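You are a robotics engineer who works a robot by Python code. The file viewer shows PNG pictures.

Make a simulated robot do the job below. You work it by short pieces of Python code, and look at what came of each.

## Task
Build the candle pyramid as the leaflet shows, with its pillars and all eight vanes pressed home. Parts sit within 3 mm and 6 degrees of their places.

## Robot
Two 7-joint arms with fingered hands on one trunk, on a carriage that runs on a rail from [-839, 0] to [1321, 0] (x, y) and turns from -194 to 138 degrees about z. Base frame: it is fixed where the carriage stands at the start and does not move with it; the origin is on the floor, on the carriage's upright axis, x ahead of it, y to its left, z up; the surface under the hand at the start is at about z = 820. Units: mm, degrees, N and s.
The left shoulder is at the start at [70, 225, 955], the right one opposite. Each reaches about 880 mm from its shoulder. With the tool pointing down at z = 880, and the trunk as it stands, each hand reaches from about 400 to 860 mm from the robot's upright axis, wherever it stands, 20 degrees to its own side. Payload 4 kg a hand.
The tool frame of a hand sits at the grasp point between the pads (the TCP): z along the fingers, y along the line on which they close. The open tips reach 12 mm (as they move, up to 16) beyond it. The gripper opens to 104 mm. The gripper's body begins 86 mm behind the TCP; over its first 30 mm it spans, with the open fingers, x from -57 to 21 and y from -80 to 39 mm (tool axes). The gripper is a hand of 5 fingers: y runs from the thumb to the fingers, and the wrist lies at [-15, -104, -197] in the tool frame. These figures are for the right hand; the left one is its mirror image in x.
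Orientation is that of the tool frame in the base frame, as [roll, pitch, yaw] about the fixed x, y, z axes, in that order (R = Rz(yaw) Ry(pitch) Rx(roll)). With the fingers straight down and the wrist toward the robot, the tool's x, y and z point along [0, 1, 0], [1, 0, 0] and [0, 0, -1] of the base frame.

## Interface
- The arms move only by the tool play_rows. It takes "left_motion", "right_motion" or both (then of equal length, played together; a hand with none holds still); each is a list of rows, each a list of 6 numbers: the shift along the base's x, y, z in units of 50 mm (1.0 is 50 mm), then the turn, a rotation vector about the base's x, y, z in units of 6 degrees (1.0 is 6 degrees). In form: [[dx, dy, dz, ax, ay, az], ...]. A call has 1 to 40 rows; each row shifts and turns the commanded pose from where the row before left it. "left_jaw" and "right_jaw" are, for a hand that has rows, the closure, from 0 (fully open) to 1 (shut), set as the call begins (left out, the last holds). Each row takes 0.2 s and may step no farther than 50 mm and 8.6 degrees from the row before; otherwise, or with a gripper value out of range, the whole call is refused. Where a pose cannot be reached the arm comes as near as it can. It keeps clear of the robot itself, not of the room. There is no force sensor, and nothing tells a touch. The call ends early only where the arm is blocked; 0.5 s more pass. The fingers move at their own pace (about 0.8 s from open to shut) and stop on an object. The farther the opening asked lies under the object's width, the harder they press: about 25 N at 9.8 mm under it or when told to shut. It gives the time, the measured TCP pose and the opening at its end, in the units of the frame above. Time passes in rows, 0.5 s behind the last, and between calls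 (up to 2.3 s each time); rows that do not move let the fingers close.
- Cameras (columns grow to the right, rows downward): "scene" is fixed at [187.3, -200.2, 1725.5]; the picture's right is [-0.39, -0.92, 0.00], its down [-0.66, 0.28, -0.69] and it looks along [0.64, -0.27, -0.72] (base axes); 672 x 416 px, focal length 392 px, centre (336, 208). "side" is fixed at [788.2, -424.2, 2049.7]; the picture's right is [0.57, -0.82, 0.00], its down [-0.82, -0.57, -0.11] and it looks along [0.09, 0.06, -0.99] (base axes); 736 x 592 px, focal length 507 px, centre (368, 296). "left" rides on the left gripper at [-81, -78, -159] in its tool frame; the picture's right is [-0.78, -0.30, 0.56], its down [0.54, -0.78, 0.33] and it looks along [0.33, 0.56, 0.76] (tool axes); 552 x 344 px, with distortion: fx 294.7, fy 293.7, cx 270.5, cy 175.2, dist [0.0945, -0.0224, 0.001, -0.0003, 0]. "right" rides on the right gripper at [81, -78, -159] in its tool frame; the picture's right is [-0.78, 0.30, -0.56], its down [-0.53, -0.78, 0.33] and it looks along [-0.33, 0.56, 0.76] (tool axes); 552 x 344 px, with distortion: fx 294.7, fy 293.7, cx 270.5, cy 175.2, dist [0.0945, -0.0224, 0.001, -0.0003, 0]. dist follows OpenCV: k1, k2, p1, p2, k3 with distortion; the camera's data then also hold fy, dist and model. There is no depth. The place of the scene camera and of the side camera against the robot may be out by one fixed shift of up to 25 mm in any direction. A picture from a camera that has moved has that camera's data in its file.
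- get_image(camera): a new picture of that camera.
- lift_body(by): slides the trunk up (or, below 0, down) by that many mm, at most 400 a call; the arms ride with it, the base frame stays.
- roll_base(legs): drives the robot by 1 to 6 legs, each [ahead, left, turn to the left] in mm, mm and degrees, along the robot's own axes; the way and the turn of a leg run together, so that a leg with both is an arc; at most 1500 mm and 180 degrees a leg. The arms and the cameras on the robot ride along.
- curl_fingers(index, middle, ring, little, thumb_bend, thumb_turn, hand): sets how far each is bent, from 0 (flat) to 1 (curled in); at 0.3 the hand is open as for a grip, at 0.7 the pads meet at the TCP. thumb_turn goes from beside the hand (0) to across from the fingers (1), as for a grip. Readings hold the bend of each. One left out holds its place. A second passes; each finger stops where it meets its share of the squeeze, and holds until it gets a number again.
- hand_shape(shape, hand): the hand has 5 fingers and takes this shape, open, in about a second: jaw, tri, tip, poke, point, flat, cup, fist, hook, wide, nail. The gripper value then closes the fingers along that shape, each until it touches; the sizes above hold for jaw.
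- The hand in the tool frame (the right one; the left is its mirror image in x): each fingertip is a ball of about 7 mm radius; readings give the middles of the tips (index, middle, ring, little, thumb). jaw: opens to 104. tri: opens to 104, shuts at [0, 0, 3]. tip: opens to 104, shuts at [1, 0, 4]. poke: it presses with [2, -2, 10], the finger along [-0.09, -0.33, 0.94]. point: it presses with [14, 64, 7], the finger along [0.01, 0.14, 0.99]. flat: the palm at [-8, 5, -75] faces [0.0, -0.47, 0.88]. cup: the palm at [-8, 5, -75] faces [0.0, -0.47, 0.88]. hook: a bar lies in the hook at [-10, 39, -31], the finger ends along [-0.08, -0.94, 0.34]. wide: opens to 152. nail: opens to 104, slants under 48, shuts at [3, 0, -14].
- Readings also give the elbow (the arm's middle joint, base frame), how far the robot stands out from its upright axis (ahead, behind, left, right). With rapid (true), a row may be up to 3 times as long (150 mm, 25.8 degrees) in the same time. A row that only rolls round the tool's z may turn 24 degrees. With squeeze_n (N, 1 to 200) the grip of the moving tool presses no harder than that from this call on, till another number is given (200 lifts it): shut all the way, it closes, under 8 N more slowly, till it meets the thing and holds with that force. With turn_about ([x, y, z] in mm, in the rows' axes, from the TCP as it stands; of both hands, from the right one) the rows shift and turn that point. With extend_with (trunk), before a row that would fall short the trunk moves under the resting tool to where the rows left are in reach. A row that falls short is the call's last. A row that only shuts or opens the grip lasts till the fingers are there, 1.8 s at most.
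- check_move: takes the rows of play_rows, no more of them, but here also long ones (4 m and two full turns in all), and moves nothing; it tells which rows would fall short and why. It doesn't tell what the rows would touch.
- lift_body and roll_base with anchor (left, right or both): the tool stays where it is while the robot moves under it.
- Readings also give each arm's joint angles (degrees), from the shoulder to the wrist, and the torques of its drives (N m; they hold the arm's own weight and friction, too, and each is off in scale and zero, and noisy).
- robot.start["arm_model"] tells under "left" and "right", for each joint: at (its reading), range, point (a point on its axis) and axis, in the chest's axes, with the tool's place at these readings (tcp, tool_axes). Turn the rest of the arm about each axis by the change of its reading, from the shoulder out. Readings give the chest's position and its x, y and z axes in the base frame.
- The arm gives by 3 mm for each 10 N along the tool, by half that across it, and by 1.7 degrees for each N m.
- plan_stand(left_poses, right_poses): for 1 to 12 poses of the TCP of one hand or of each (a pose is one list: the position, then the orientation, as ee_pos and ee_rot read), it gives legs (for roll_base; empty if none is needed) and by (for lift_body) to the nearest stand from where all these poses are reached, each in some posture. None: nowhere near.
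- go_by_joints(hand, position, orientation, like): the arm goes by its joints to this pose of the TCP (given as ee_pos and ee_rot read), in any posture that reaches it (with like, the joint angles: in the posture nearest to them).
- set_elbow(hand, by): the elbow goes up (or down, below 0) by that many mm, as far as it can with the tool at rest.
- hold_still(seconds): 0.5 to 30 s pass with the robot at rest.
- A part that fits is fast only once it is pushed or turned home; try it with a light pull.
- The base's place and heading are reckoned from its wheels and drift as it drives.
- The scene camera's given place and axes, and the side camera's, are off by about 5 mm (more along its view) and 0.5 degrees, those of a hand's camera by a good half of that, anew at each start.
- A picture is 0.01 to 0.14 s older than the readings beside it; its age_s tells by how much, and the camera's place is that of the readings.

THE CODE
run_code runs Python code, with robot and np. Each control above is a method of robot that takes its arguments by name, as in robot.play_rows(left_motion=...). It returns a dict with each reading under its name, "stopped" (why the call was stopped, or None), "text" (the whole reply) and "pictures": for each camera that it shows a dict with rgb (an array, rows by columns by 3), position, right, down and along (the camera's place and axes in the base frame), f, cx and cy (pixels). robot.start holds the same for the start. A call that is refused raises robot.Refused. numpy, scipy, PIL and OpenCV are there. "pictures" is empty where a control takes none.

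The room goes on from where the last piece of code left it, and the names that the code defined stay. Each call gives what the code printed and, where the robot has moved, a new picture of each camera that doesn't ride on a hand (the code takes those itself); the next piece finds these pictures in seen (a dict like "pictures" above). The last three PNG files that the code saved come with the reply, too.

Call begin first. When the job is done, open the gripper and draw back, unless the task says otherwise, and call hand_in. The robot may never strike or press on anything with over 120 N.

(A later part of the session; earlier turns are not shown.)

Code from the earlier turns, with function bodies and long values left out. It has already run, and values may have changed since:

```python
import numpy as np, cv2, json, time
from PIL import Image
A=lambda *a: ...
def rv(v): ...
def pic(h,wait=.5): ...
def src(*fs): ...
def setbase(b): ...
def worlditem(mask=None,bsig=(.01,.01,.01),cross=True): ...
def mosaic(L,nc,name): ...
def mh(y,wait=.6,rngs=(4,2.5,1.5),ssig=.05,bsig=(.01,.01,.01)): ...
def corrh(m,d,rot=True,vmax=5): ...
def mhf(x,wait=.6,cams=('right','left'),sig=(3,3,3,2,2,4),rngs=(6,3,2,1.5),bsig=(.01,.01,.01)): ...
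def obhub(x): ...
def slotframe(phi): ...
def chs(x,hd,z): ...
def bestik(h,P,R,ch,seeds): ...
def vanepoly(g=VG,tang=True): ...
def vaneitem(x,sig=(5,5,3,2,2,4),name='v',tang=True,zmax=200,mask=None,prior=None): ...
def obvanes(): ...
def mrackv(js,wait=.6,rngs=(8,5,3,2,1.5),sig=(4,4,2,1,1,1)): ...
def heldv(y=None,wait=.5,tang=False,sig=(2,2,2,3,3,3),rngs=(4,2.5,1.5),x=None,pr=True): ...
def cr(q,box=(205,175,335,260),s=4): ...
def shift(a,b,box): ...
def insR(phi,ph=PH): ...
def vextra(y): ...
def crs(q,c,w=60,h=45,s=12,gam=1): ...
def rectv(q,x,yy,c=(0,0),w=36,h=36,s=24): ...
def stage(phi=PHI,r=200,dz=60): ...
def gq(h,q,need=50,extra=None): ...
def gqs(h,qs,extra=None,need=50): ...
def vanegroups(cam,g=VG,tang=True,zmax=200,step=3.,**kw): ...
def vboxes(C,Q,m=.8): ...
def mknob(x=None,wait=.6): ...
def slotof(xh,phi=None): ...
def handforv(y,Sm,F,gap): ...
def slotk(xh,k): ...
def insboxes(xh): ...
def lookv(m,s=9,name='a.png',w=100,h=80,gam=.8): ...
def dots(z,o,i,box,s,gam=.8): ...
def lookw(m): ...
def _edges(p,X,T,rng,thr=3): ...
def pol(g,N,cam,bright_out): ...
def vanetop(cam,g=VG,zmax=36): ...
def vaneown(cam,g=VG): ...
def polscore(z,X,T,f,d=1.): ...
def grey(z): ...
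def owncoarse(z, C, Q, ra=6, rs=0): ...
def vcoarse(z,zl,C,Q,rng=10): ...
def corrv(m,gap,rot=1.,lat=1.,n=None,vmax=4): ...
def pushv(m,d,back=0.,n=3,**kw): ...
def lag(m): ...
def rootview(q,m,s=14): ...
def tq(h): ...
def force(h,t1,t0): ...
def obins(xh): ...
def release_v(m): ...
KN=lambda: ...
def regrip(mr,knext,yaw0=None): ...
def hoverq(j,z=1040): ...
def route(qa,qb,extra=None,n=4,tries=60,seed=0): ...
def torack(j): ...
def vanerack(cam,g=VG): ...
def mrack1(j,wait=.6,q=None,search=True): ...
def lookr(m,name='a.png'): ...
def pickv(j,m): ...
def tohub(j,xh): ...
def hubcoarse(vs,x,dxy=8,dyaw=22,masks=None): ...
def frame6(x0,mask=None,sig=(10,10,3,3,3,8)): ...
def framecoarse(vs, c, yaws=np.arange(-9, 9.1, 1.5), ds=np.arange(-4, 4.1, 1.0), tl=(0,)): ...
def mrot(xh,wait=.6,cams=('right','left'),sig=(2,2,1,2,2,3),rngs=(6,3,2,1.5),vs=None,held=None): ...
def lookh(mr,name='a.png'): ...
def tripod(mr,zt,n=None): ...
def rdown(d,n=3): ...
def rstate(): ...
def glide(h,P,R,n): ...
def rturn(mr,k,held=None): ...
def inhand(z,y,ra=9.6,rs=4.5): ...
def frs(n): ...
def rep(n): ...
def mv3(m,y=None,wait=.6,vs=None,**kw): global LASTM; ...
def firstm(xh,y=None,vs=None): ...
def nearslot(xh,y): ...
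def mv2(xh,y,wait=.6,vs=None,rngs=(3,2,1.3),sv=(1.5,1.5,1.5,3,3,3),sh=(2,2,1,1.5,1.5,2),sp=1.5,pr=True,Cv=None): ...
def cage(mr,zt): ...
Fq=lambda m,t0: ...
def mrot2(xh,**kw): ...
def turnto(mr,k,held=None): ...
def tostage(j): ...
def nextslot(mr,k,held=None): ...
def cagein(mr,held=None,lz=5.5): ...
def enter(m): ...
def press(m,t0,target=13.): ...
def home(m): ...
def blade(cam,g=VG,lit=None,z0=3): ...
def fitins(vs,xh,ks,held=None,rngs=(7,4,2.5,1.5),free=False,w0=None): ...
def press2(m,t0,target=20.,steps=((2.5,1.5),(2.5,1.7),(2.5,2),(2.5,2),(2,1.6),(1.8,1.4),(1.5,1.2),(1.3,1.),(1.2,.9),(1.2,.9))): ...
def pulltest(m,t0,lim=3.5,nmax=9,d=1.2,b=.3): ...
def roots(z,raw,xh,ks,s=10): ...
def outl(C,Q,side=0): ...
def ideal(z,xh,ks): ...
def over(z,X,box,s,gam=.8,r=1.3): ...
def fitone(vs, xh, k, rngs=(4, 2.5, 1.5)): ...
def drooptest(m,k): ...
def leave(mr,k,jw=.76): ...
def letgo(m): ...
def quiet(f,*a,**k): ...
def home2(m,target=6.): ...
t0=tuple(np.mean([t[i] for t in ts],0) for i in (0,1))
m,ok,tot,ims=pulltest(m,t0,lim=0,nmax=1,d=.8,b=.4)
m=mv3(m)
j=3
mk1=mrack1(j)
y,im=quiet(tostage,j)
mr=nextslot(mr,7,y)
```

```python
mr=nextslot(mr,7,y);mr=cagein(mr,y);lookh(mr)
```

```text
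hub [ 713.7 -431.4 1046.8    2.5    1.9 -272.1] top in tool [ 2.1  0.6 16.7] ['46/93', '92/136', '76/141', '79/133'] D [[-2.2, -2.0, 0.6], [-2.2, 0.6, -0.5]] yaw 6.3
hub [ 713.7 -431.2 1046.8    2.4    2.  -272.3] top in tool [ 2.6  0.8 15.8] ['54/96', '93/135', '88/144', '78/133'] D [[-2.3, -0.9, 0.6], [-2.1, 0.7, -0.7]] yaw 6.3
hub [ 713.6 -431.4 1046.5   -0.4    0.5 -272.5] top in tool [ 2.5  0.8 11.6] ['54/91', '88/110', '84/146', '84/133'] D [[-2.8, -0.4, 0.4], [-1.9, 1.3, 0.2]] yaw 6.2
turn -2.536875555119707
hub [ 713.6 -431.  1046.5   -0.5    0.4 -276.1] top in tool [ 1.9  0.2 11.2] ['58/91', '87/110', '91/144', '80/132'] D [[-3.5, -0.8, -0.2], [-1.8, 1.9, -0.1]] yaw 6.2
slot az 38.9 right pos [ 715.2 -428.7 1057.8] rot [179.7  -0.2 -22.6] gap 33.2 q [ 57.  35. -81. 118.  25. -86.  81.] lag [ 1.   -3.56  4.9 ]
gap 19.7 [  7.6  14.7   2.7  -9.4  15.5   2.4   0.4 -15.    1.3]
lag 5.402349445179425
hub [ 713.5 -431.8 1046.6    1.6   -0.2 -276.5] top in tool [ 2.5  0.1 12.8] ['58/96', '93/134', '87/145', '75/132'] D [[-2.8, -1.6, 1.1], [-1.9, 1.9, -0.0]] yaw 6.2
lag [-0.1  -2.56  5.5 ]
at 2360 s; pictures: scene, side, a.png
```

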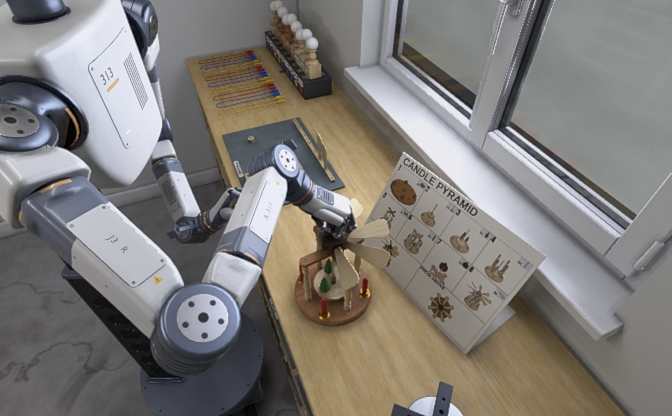

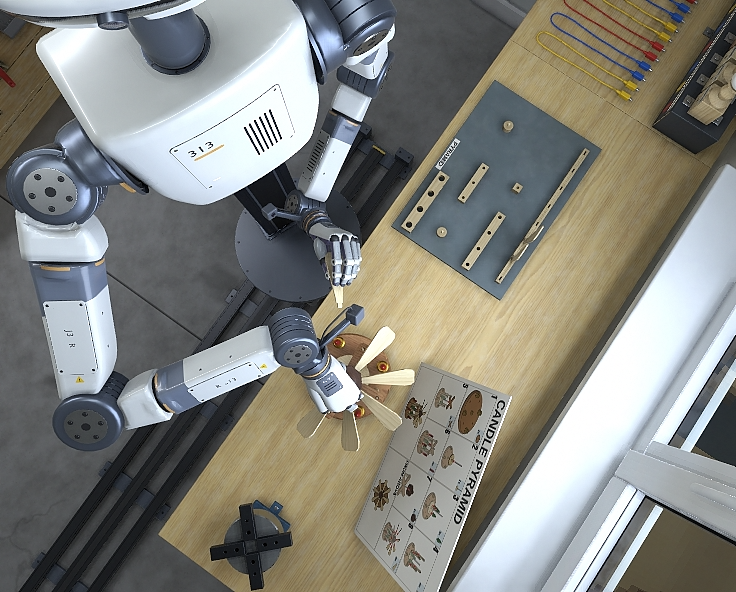

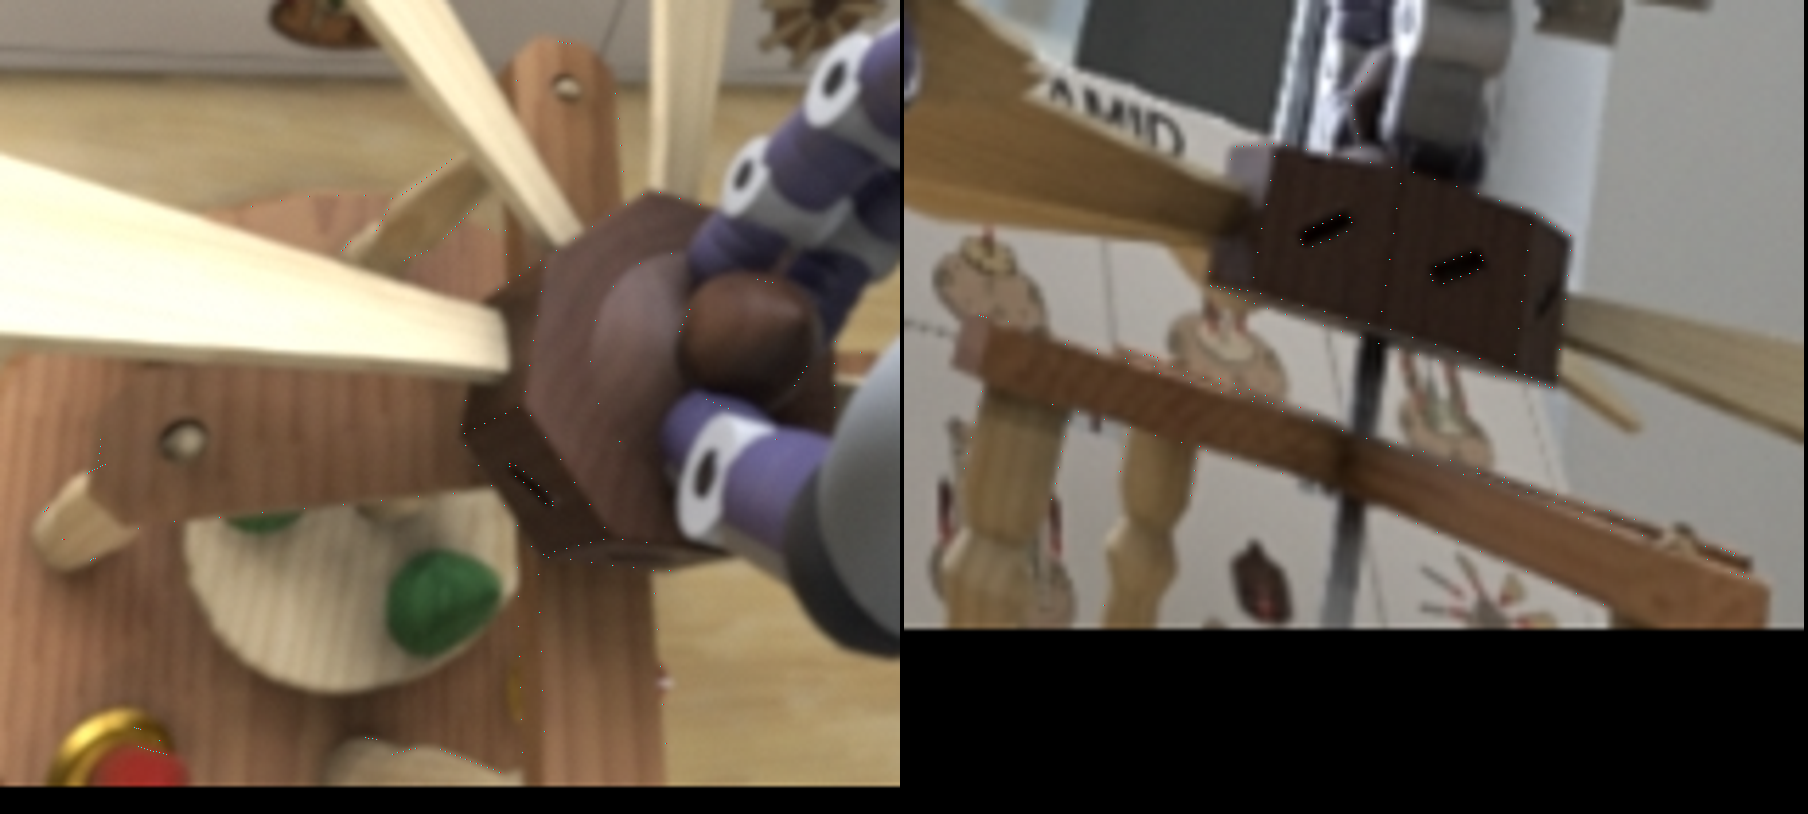

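```python
m=nearslot(mr.x,y);m,ok=enter(m);print(ok);lookv(m)
```

```text
left pos [ 832.4 -335.1 1037.3] rot [ 87.8  39.5 -51. ] gap 0.0 q [-12.  14. -57.  87.  47.  74.  -8.] (np.float64(71.2), 'w6_4')
final clearances [(4.6, 'xa'), (13.3, 'PP0'), (15.4, 'P0')]
search [36.71 -0.6  -0.6   0.75 -1.5 ] [37.24  2.   -0.5 ]
2363.7 e [ 0.95  0.58 14.72] rot [ 0.8 -0.5  1.5] | hub [ 716.6 -430.7 1046.7    1.5   -0.6 -276.6] y [ 2.4 -2.3 43.9] [ 2.8 -0.1  2.3] ['60/99', '86/115', '26/50', '52/56']
Traceback (most recent call last):
  File "code352", line 2, in <module>
    m=nearslot(mr.x,y);m,ok=enter(m);print(ok);lookv(m)
  File "code302", line 28, in nearslot
    return firstm(xh,y)
  File "code302", line 22, in firstm
    if min(f[:2])<.38 or min(f[2:])<.7: raise RuntimeError('poor fit')
                                        ^^^^^^^^^^^^^^^^^^^^^^^^^^^^^^
RuntimeError: poor fit
at 2364 s; pictures: scene, side
```

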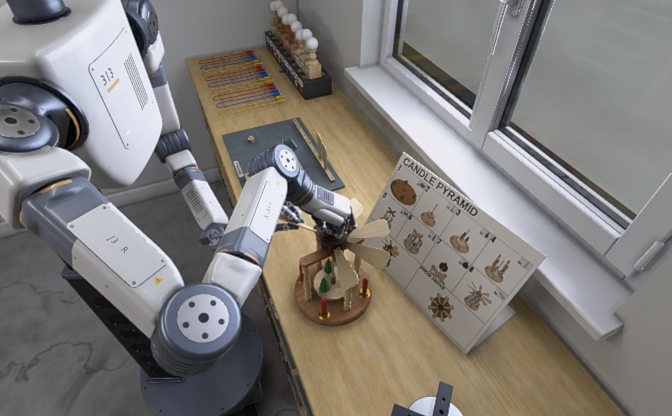

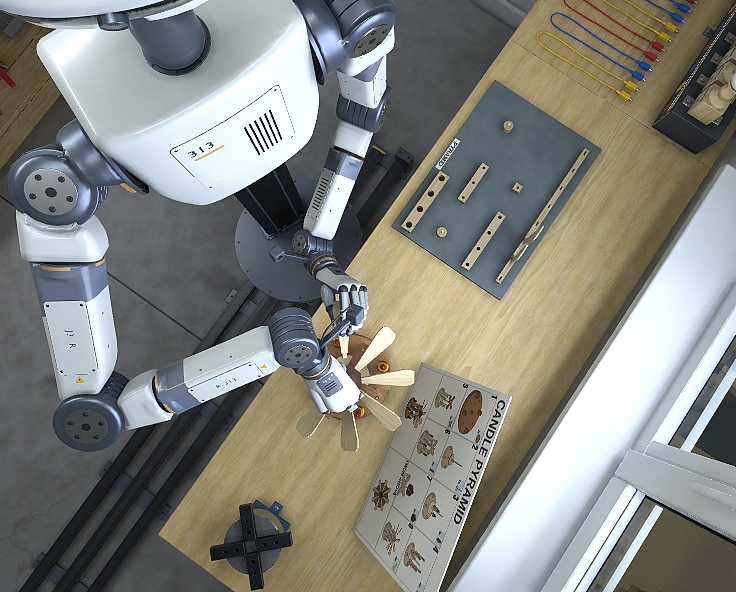

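```python
vs=[pic(c,0) for c in('right','left')]
n=mv2(A(716.6,-430.7,1046.7,1.5,-.6,-276.6),(A(2.4,-2.3,43.9),rv(A(2.8,-.1,2.3))@np.diag([1,-1,-1.])),vs=vs,rngs=(4,2.5,1.5));lookv(n)
```

```text
2363.7 e [ 0.99  0.55 14.74] rot [ 0.9 -0.4  1.4] | hub [ 716.8 -430.4 1046.8    1.5   -0.6 -276.7] y [ 2.4 -2.4 43.7] [ 2.8 -0.   2.4] ['57/99', '86/114', '26/49', '52/56']
at 2364 s; pictures: a.png
```

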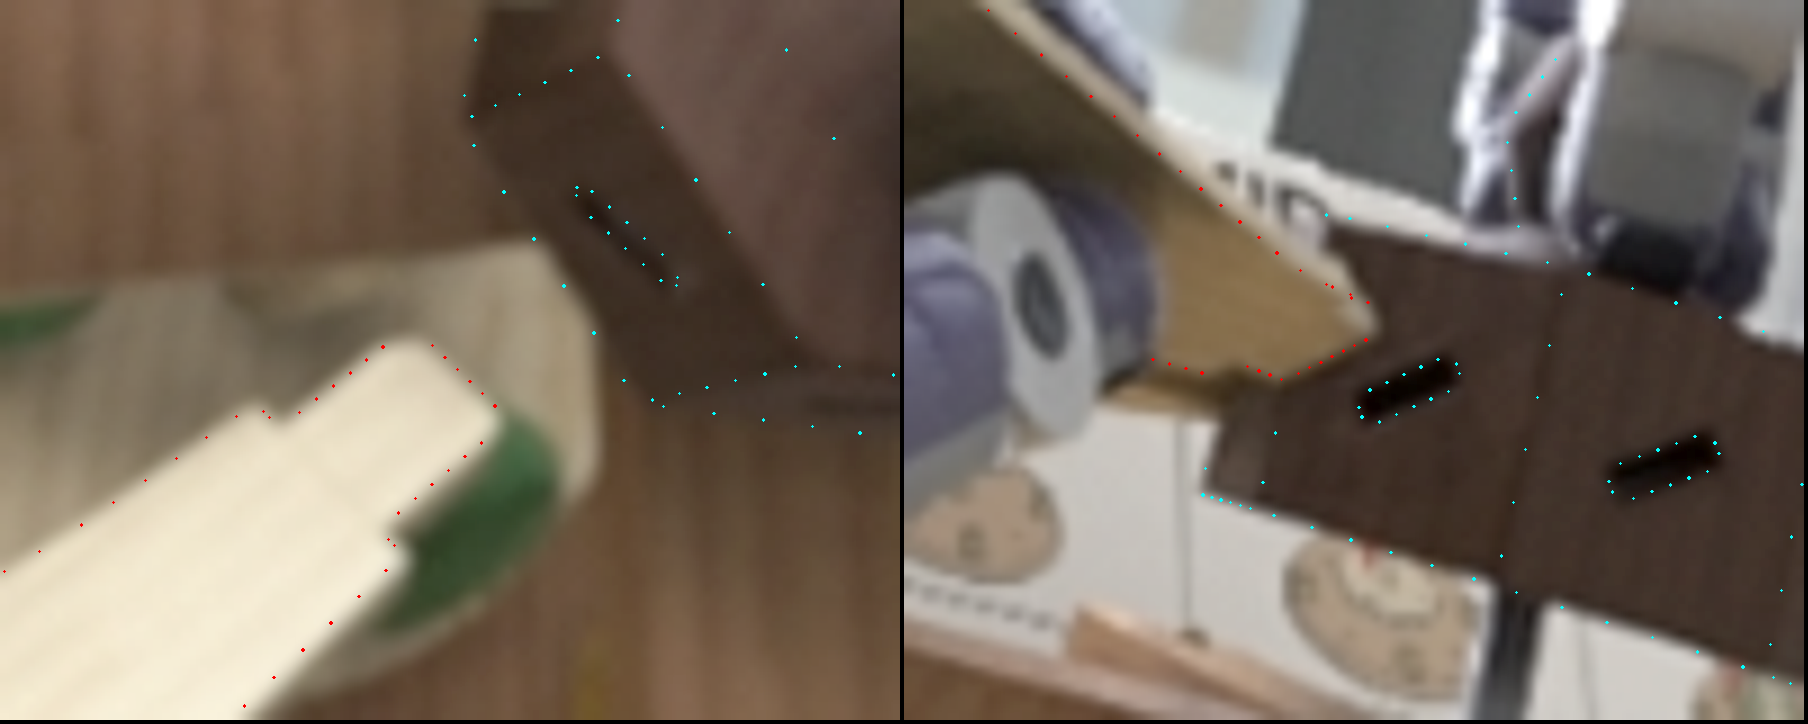

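```python
def mv3(m,y=None,wait=.6,vs=None,**kw):
    global LASTM
    n=mv2(m.x,m.y if y is None else y,wait,vs=vs,rngs=(5,3,2,1.3),pr=False,**kw);f=frs(n);LASTM=n
    if min(f[:2])<.38: rep(n);raise RuntimeError('hub lost')
    if f[2]<.7 or f[3]<.7:
        C,Q,o1=owncoarse(n.vs[1],n.C,n.Q,4.2,1.5);C,o2=vcoarse(n.vs[0],n.vs[1],C,Q,6);raw=n.raw;n2=mv2(n.x,None,vs=n.vs,Cv=(C,Q),rngs=(4,2.5,1.5),pr=False,**kw);n2.raw=raw;print('  searched',o1,o2)
        if sum(frs(n2))>sum(f): n=n2
        f=frs(n);LASTM=n
        if f[2]<.45 or f[3]<.6: rep(n);raise RuntimeError('vane lost')
    rep(n);return n
m=n;m,ok=enter(m);print(ok);lookv(m)
```

```text
2365.4 e [-1.92  1.8   5.09] rot [-1.9 -0.8 -1.1] | hub [ 717.4 -429.5 1046.8    1.3    0.1 -274.4] y [ 2.2 -2.5 43.7] [2.9 0.  3.3] ['58/93', '80/109', '39/53', '52/56']
  searched [34.76  0.    0.    0.    0.  ] [39.59 -0.5   0.  ]
2367.0 e [ 1.03 -0.5   3.99] rot [-0.4 -0.5  0.4] | hub [ 716.9 -430.6 1046.6    1.2    0.  -274.9] y [ 2.6 -2.  44.4] [ 3.  -0.1  2.7] ['57/94', '82/99', '36/52', '50/56']
2368.5 e [ 0.04 -0.37 -5.65] rot [-0.6 -0.1 -0.1] | hub [ 717.3 -430.5 1046.4    1.2    0.1 -274.8] y [ 2.8 -2.2 45.9] [ 3.4 -0.4  3.3] ['54/79', '74/98', '34/46', '42/46']
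    lagL [-0.56  0.23  0.47] lagR [ 1.04  7.19 -2.53] hub [ 717.29 -430.5 ]
True
at 2368 s; pictures: scene, side, a.png
```

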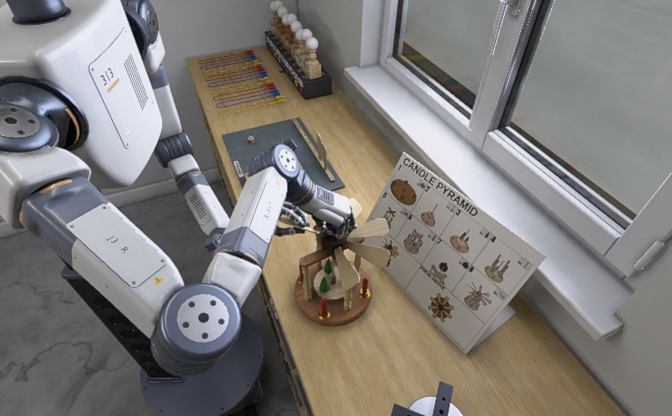

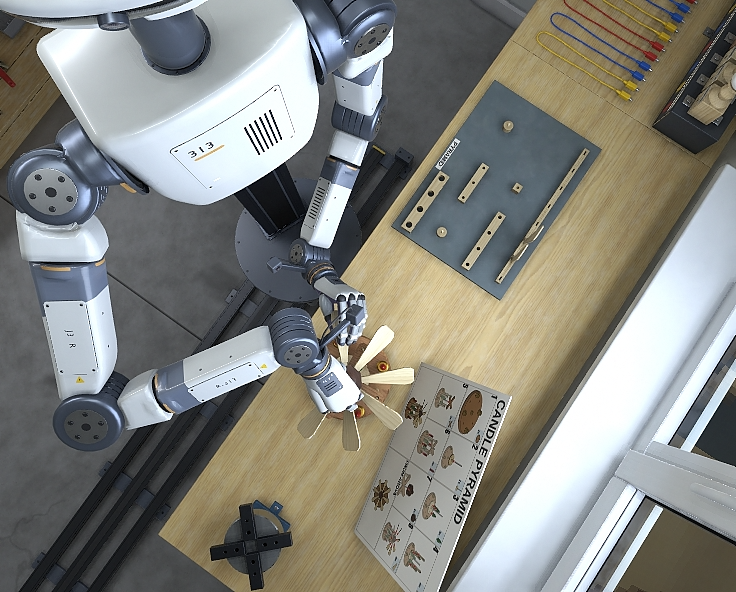

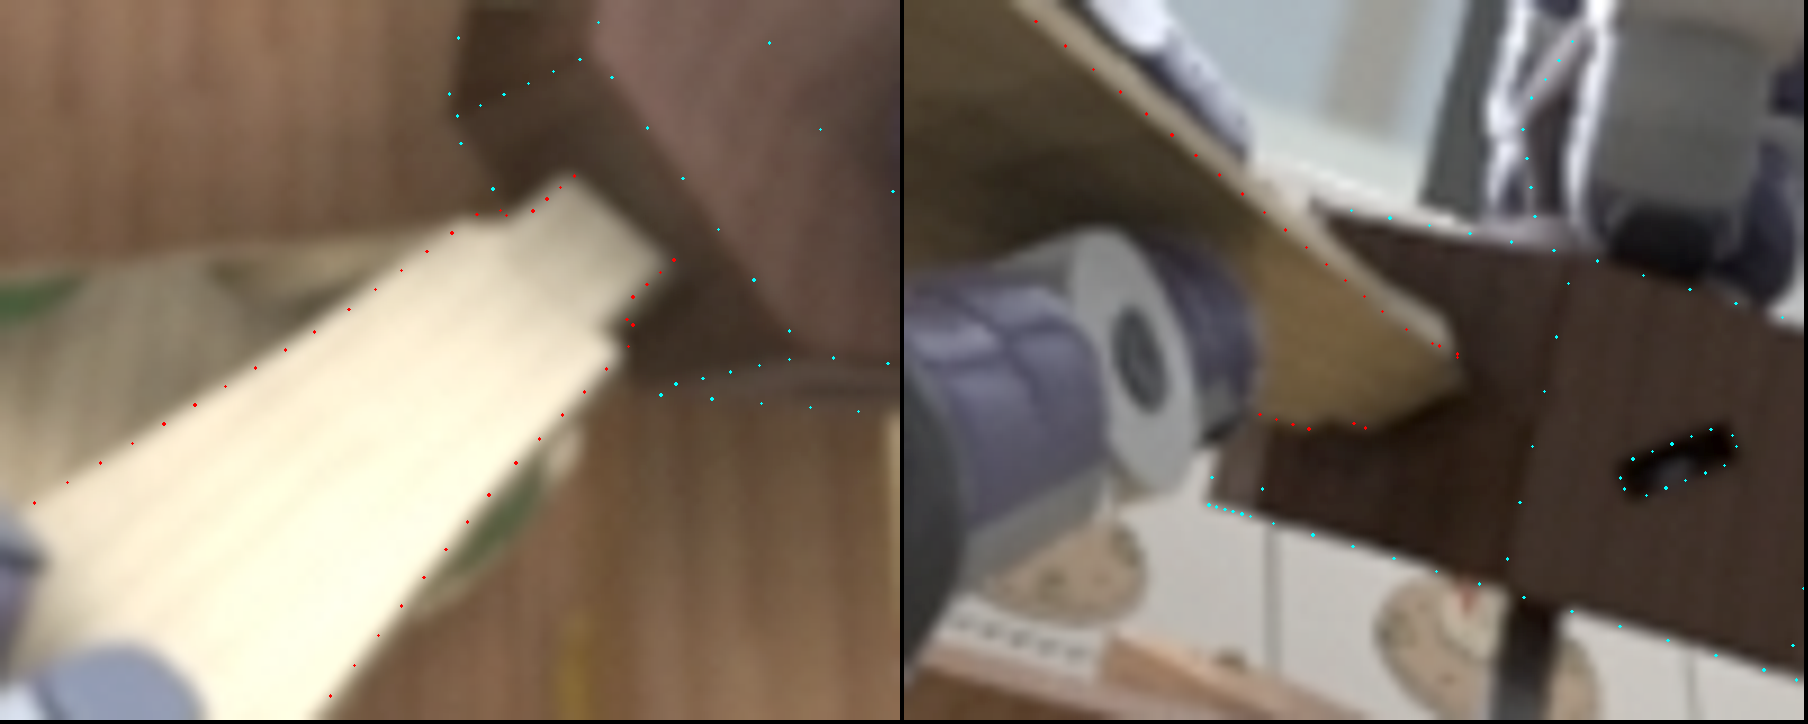

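```python
m,ok=home2(m,target=6.5)
if ok: mr,o=letgo(m)
```

```text
2369.9 e [ 0.08 -0.17 -7.83] rot [-0.3 -0.1 -0.1] | hub [ 717.4 -430.1 1046.5    1.3    0.1 -274.4] y [ 2.7 -2.6 44.7] [3.2 0.2 2.9] ['52/77', '79/96', '29/41', '39/45']
    F [ 0.04 -0.66  0.46] [-0.11  0.01  0.03]
2371.5 e [ -0.04   0.2  -11.02] rot [-0.3  0.5 -0.5] | hub [ 717.1 -430.4 1046.3    1.5    0.1 -274.2] y [ 3.2 -2.8 44.8] [3.6 0.8 3.1] ['53/76', '68/93', '28/34', '38/42']
    F [1.24 0.25 0.58] [-0.31 -0.04 -0.03]
2372.6 e [  0.08   0.12 -12.38] rot [-0.4 -0.2 -0.5] | hub [ 717.3 -430.1 1046.1    1.4    0.1 -274.2] y [ 2.5 -3.  44.6] [ 3.8 -0.   3.1] ['56/77', '68/91', '28/32', '39/41']
    F [-0.21 -0.74 -2.49] [-1.   -0.45  0.57]
2374.2 e [  0.1    0.25 -12.35] rot [-0.5 -0.8 -0.8] | hub [ 717.6 -430.3 1046.1    2.1    0.3 -272.9] y [ 2.5 -3.2 42.8] [3.3 0.7 2.7] ['52/79', '66/91', '30/32', '38/41']
    F [-0.11 -0.57 -5.69] [-1.83 -0.02  3.8 ]
2375.7 e [  0.05  -0.11 -12.35] rot [-0.6 -1.  -0.5] | hub [ 717.5 -430.1 1046.2    1.4    0.5 -272.9] y [ 2.6 -2.5 44.1] [3.  0.2 2.9] ['58/77', '70/91', '27/32', '38/40']
    F [ 0.46  0.32 -7.67] [-1.24 -0.2   5.77]
2377.4 e [  0.1    0.32 -12.18] rot [-0.4 -0.7 -0.8] | hub [ 717.7 -430.  1046.1    1.9    0.4 -273.3] y [ 2.1 -3.2 42.6] [3.2 0.4 2.8] ['53/78', '64/91', '30/32', '37/40']
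    eased F [-0.77 -0.35 -4.22] [0.78 0.73 2.35] lagL [0.2  0.73 1.18] lagR [ 1.56  6.5  -2.29] hub [ 717.67 -430.03]
gap 14.7
hub [ 714.4 -431.  1046.1    1.9    0.6 -273.5] top in tool [ 2.2 -0.3 12.3] ['48/69', '64/89', '29/90', '84/98'] D [[-2.7, -0.8, 0.1], [-2.6, -0.1, 0.4]] yaw 6.3
droop [(47.4, 0, 0), (43.9, -1, -1), (41.2, 1, 0)]
at 2379 s; pictures: scene, side, b.png, a.png
```

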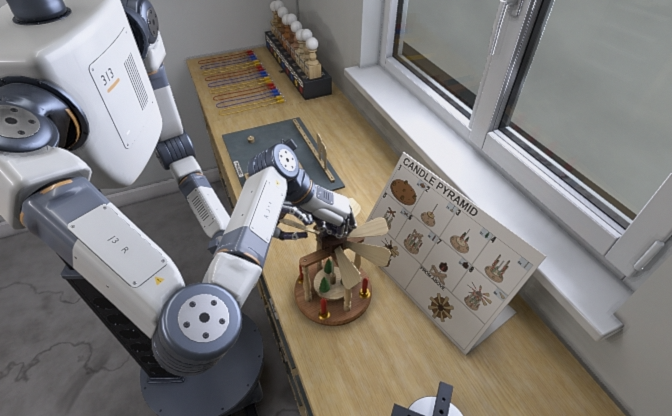

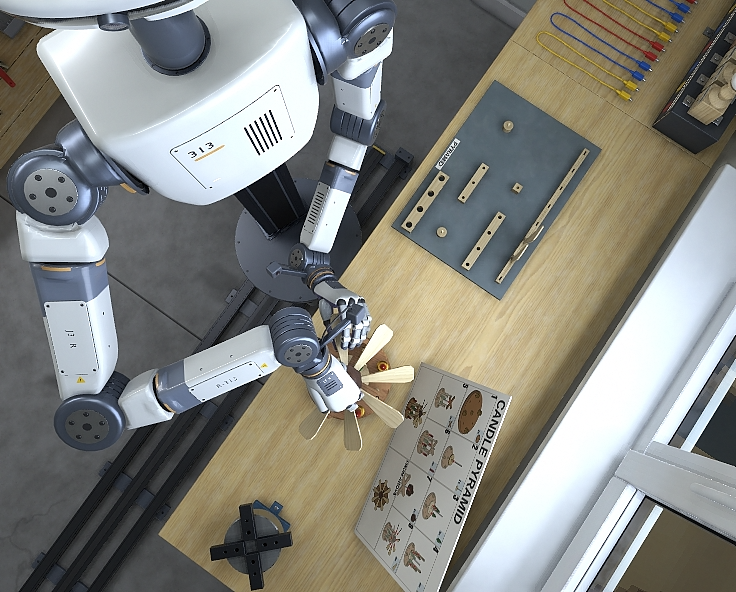

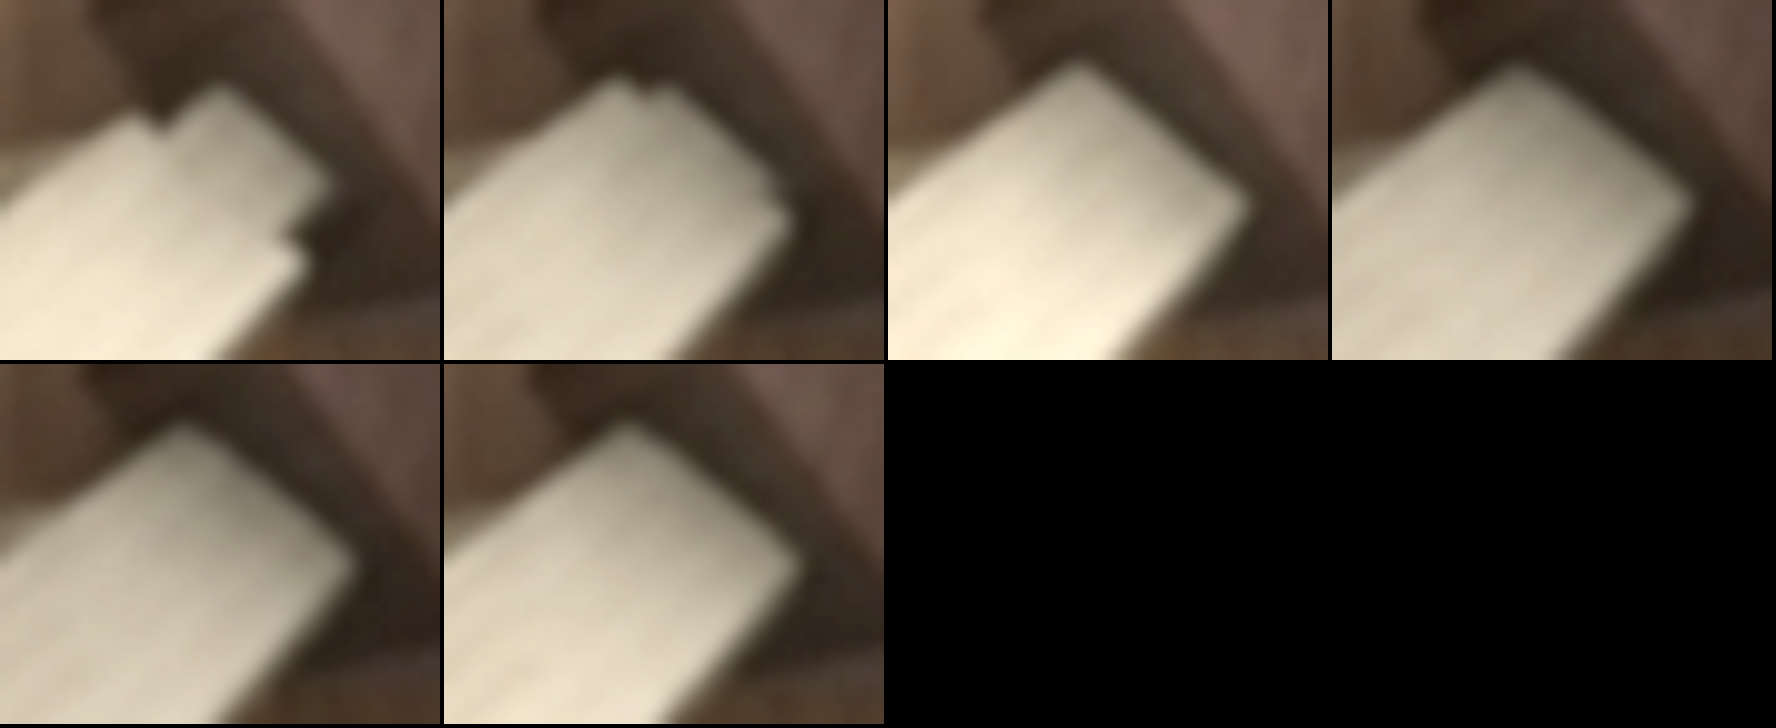

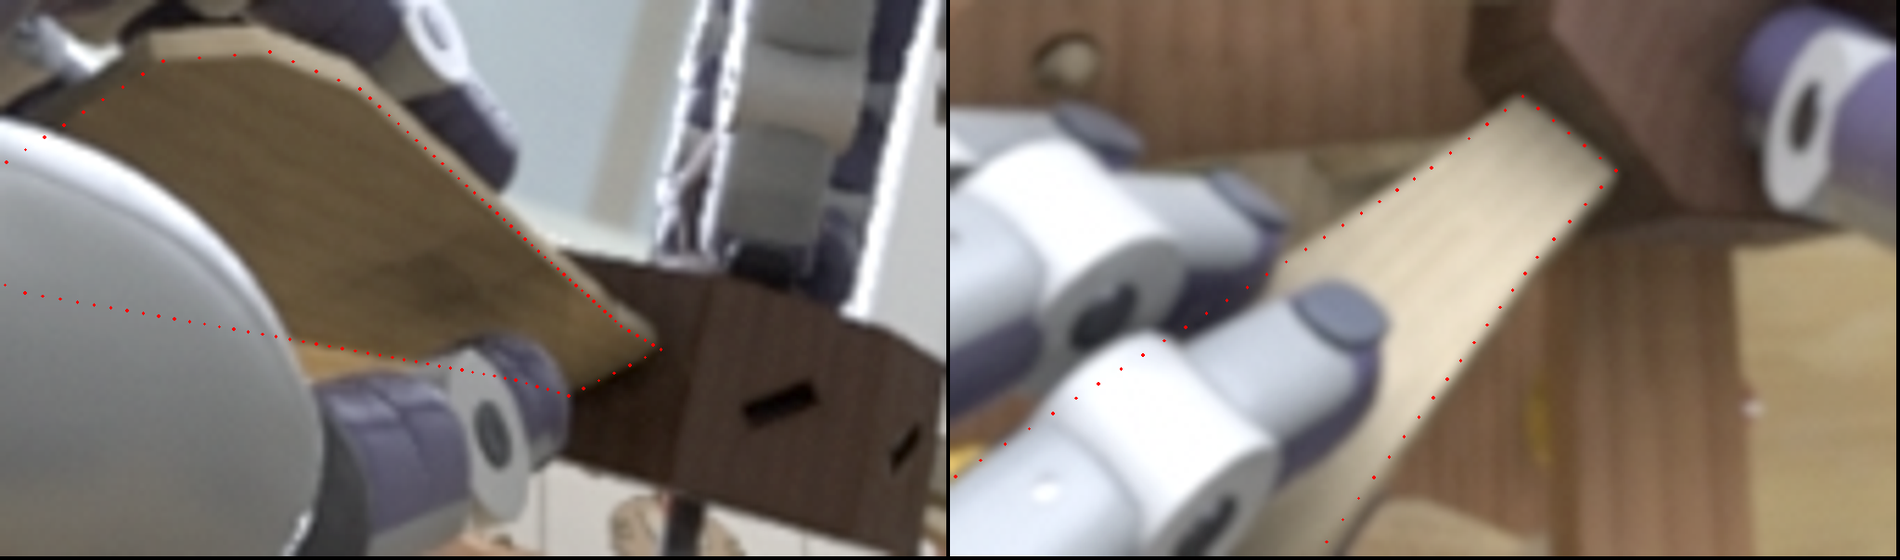

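```python
mr=leave(mr,7);Image.open('a.png').save('c.png')
mosaic([over(mr.vs[0],mr.o['X'][0]['w'],(40,130,320,344),6),over(mr.vs[1],mr.o['X'][1]['w'],(250,230,470,344),8)],1,'a.png')
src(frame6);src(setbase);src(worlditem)
```

```text
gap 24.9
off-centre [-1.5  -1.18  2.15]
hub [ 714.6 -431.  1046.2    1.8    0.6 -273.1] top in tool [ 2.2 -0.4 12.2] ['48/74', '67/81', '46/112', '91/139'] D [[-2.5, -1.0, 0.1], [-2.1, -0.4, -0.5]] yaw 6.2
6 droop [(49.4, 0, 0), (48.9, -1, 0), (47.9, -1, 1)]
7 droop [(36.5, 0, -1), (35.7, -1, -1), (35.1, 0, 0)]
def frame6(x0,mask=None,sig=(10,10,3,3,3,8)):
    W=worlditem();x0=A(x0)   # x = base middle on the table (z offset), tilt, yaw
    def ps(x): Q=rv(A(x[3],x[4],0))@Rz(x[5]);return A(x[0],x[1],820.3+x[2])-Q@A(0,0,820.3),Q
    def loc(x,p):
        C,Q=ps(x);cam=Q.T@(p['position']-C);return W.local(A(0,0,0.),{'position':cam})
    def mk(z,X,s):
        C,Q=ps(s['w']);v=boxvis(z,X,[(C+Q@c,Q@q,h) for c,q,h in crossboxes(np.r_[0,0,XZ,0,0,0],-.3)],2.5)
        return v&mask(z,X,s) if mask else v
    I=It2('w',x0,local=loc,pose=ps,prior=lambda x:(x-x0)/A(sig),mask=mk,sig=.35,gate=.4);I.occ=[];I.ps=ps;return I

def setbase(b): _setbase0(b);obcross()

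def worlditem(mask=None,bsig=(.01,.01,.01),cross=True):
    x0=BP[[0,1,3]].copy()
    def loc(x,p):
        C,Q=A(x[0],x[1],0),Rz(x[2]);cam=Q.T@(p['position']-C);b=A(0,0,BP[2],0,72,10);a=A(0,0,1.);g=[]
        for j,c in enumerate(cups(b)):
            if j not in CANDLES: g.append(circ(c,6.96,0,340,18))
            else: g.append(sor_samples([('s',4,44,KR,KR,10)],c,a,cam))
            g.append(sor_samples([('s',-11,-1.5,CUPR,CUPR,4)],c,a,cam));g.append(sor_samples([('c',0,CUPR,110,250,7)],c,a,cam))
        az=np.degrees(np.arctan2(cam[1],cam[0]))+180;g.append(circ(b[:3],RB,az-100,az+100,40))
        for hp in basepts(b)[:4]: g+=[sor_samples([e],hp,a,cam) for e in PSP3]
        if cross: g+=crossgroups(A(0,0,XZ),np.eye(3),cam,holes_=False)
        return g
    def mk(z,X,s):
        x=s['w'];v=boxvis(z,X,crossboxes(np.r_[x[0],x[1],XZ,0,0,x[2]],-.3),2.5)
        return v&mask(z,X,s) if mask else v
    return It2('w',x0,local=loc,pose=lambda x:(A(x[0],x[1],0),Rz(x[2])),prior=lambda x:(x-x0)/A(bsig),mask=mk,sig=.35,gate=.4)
at 2385 s; pictures: scene, side, c.png, a.png
```

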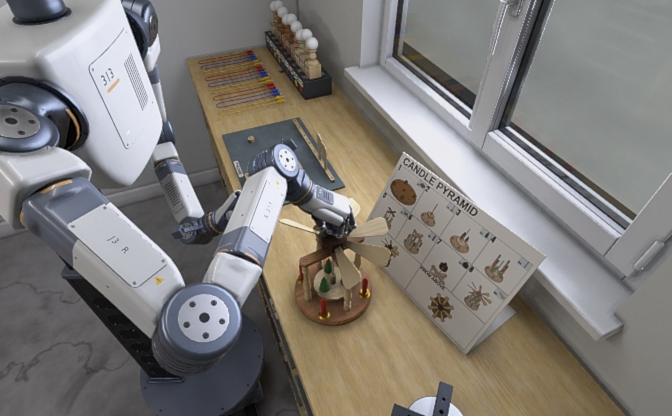

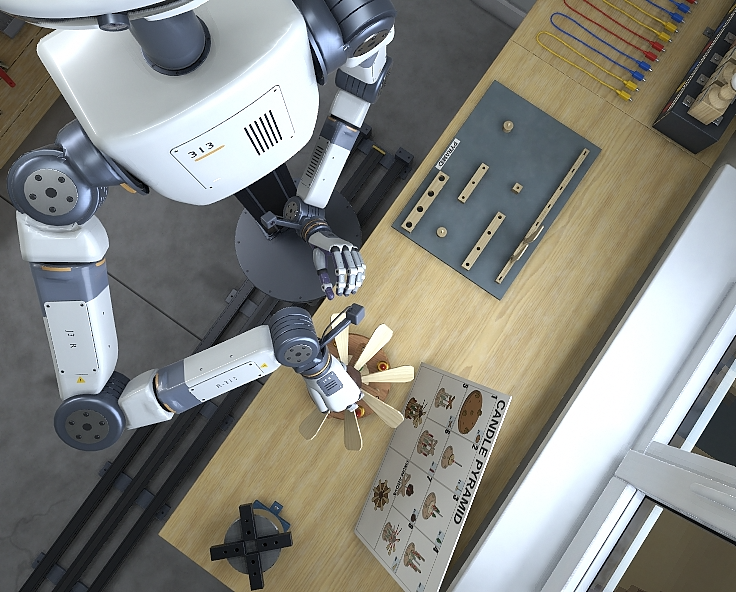

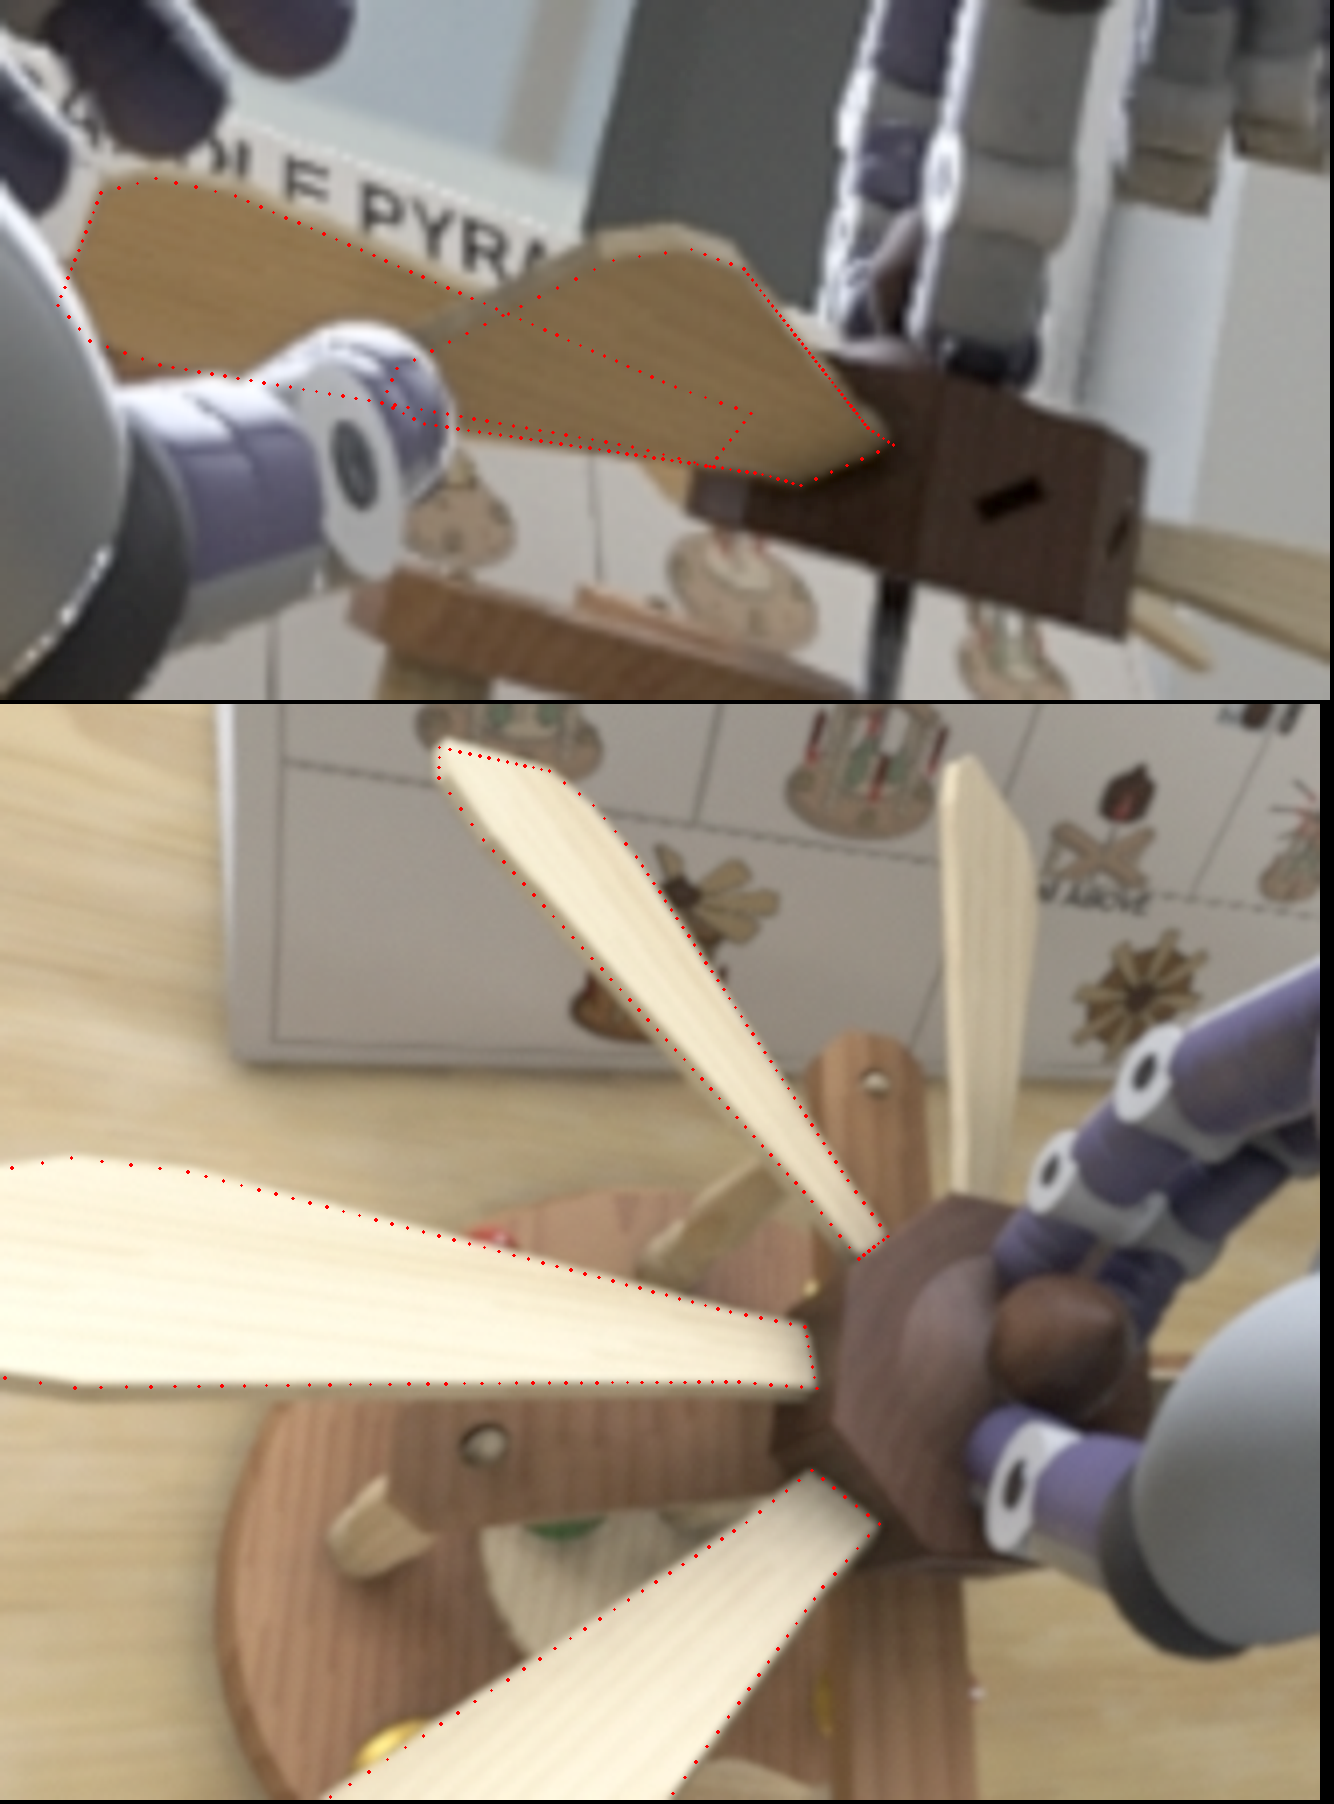

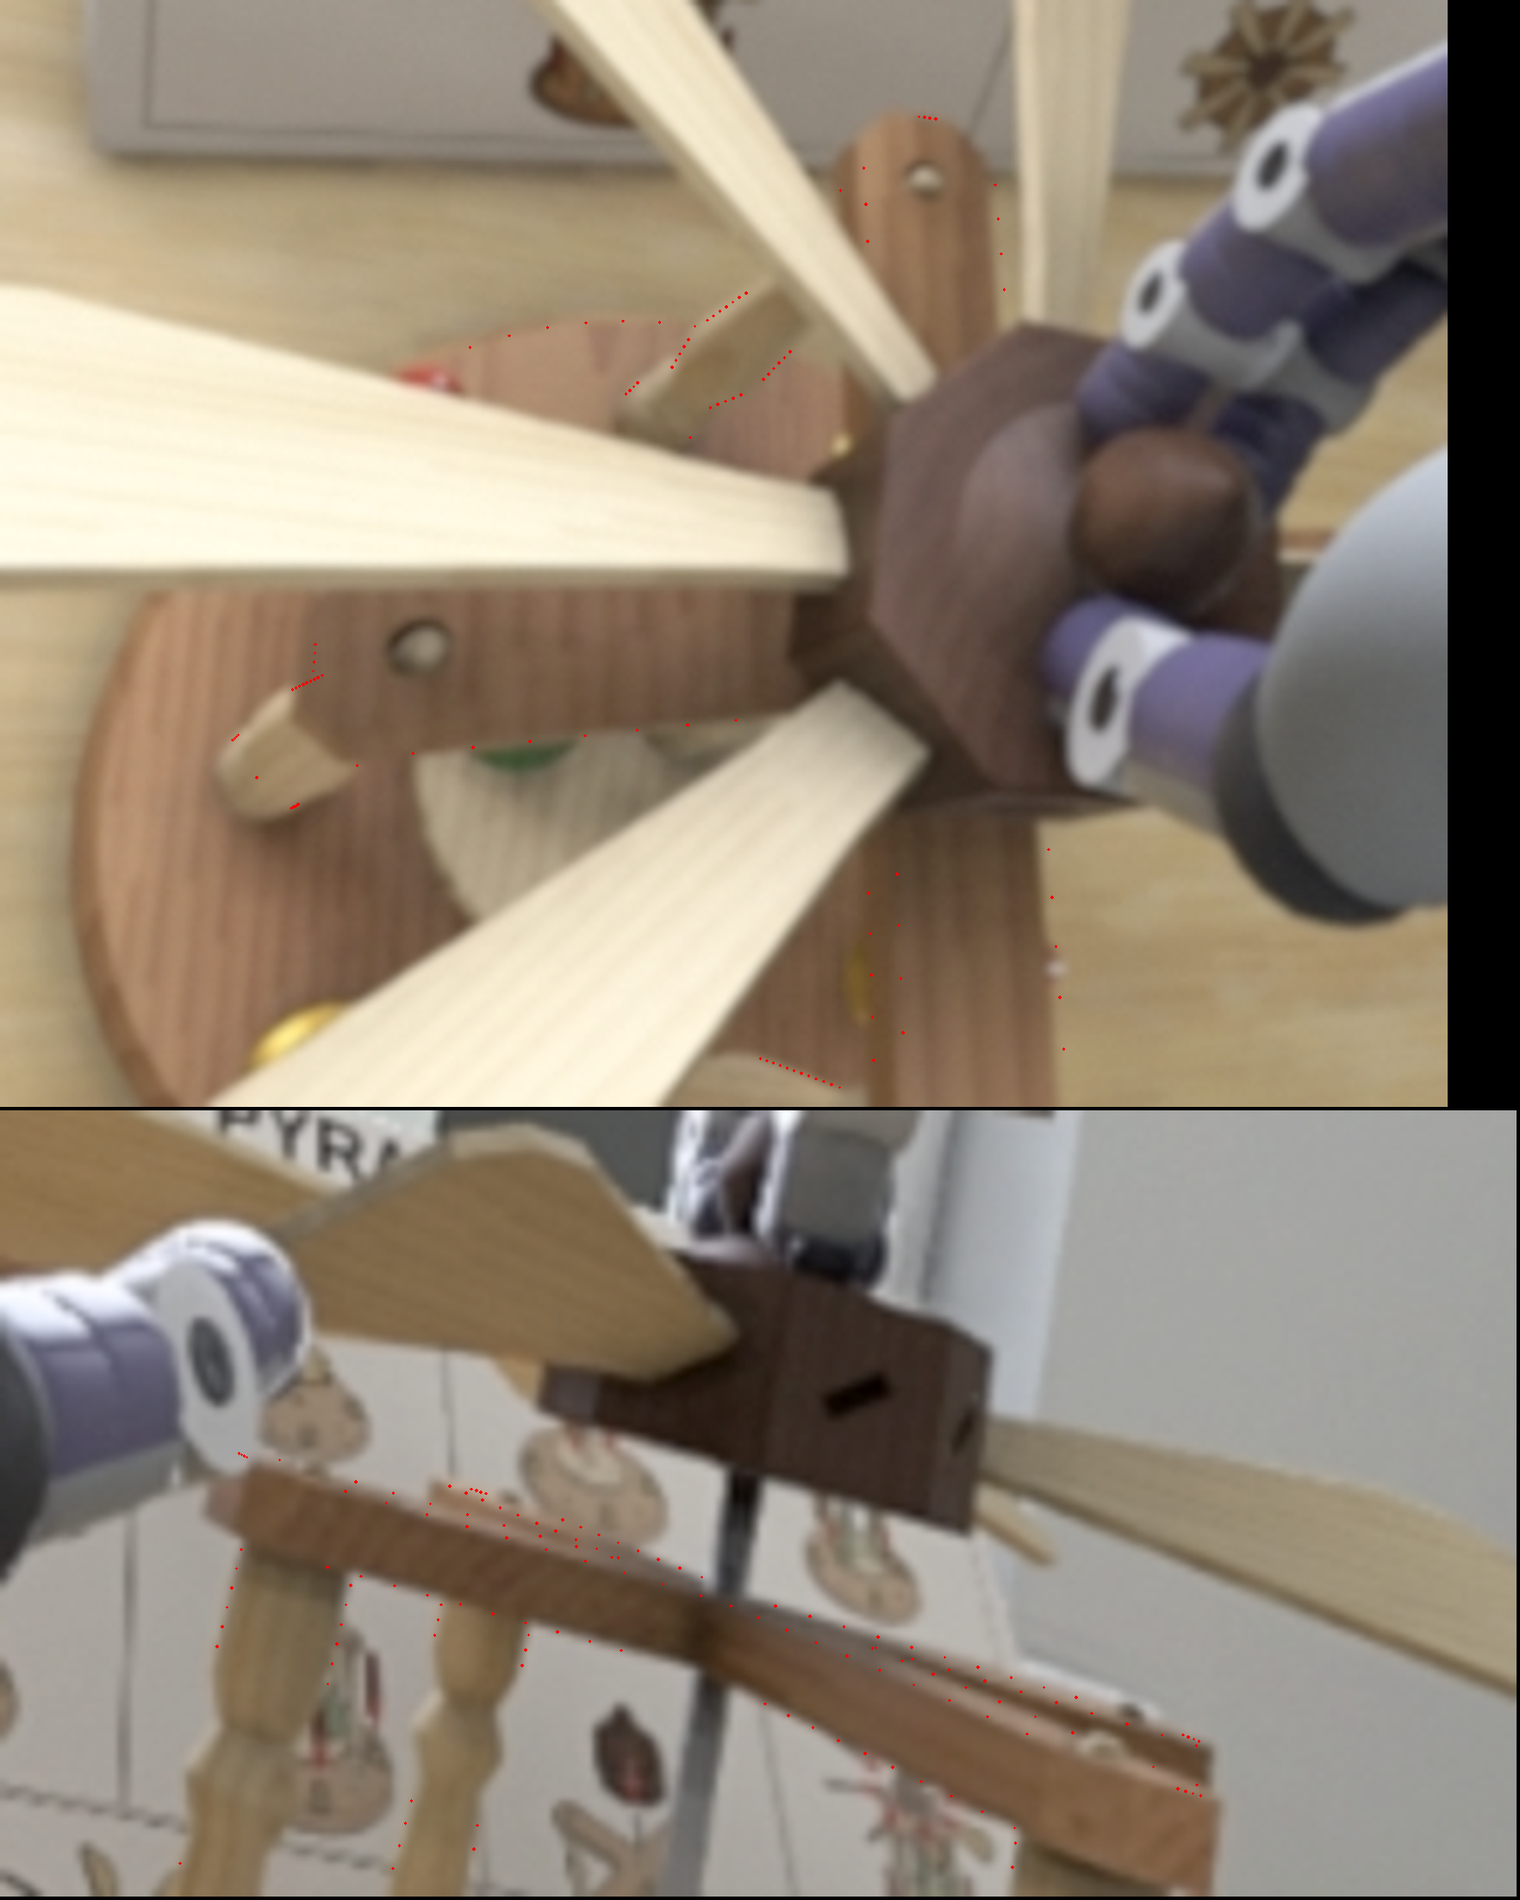

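```python
j=2;quiet(torack,j);mk1=mrack1(j);q=pickv(j,mk1)
```

```text
left pos [1220.2 -592.9 1087.8] rot [-179.9    0.1    0.2] gap 24.9 q [ 13.  90. -35. 119.  42. -53.  71.] None elbow [1463.6, -289.7, 1389.6]
2 [1219.87 -591.72  842.8     0.59    0.63   -0.39] ['40/53'] in tool [  1.15   0.18 143.32]
2 [1219.85 -591.37  842.87    0.47    0.5    -0.5 ] ['40/50'] in tool [-0.11 -1.1  81.07]
2 [1219.51 -591.52  843.      0.56    0.44   -0.88] ['40/47'] in tool [ 0.19 -1.66 44.98]
last correction [-0.7   0.63  0.03]
gap 0.0
at 2409 s; pictures: scene, side, a.png
```

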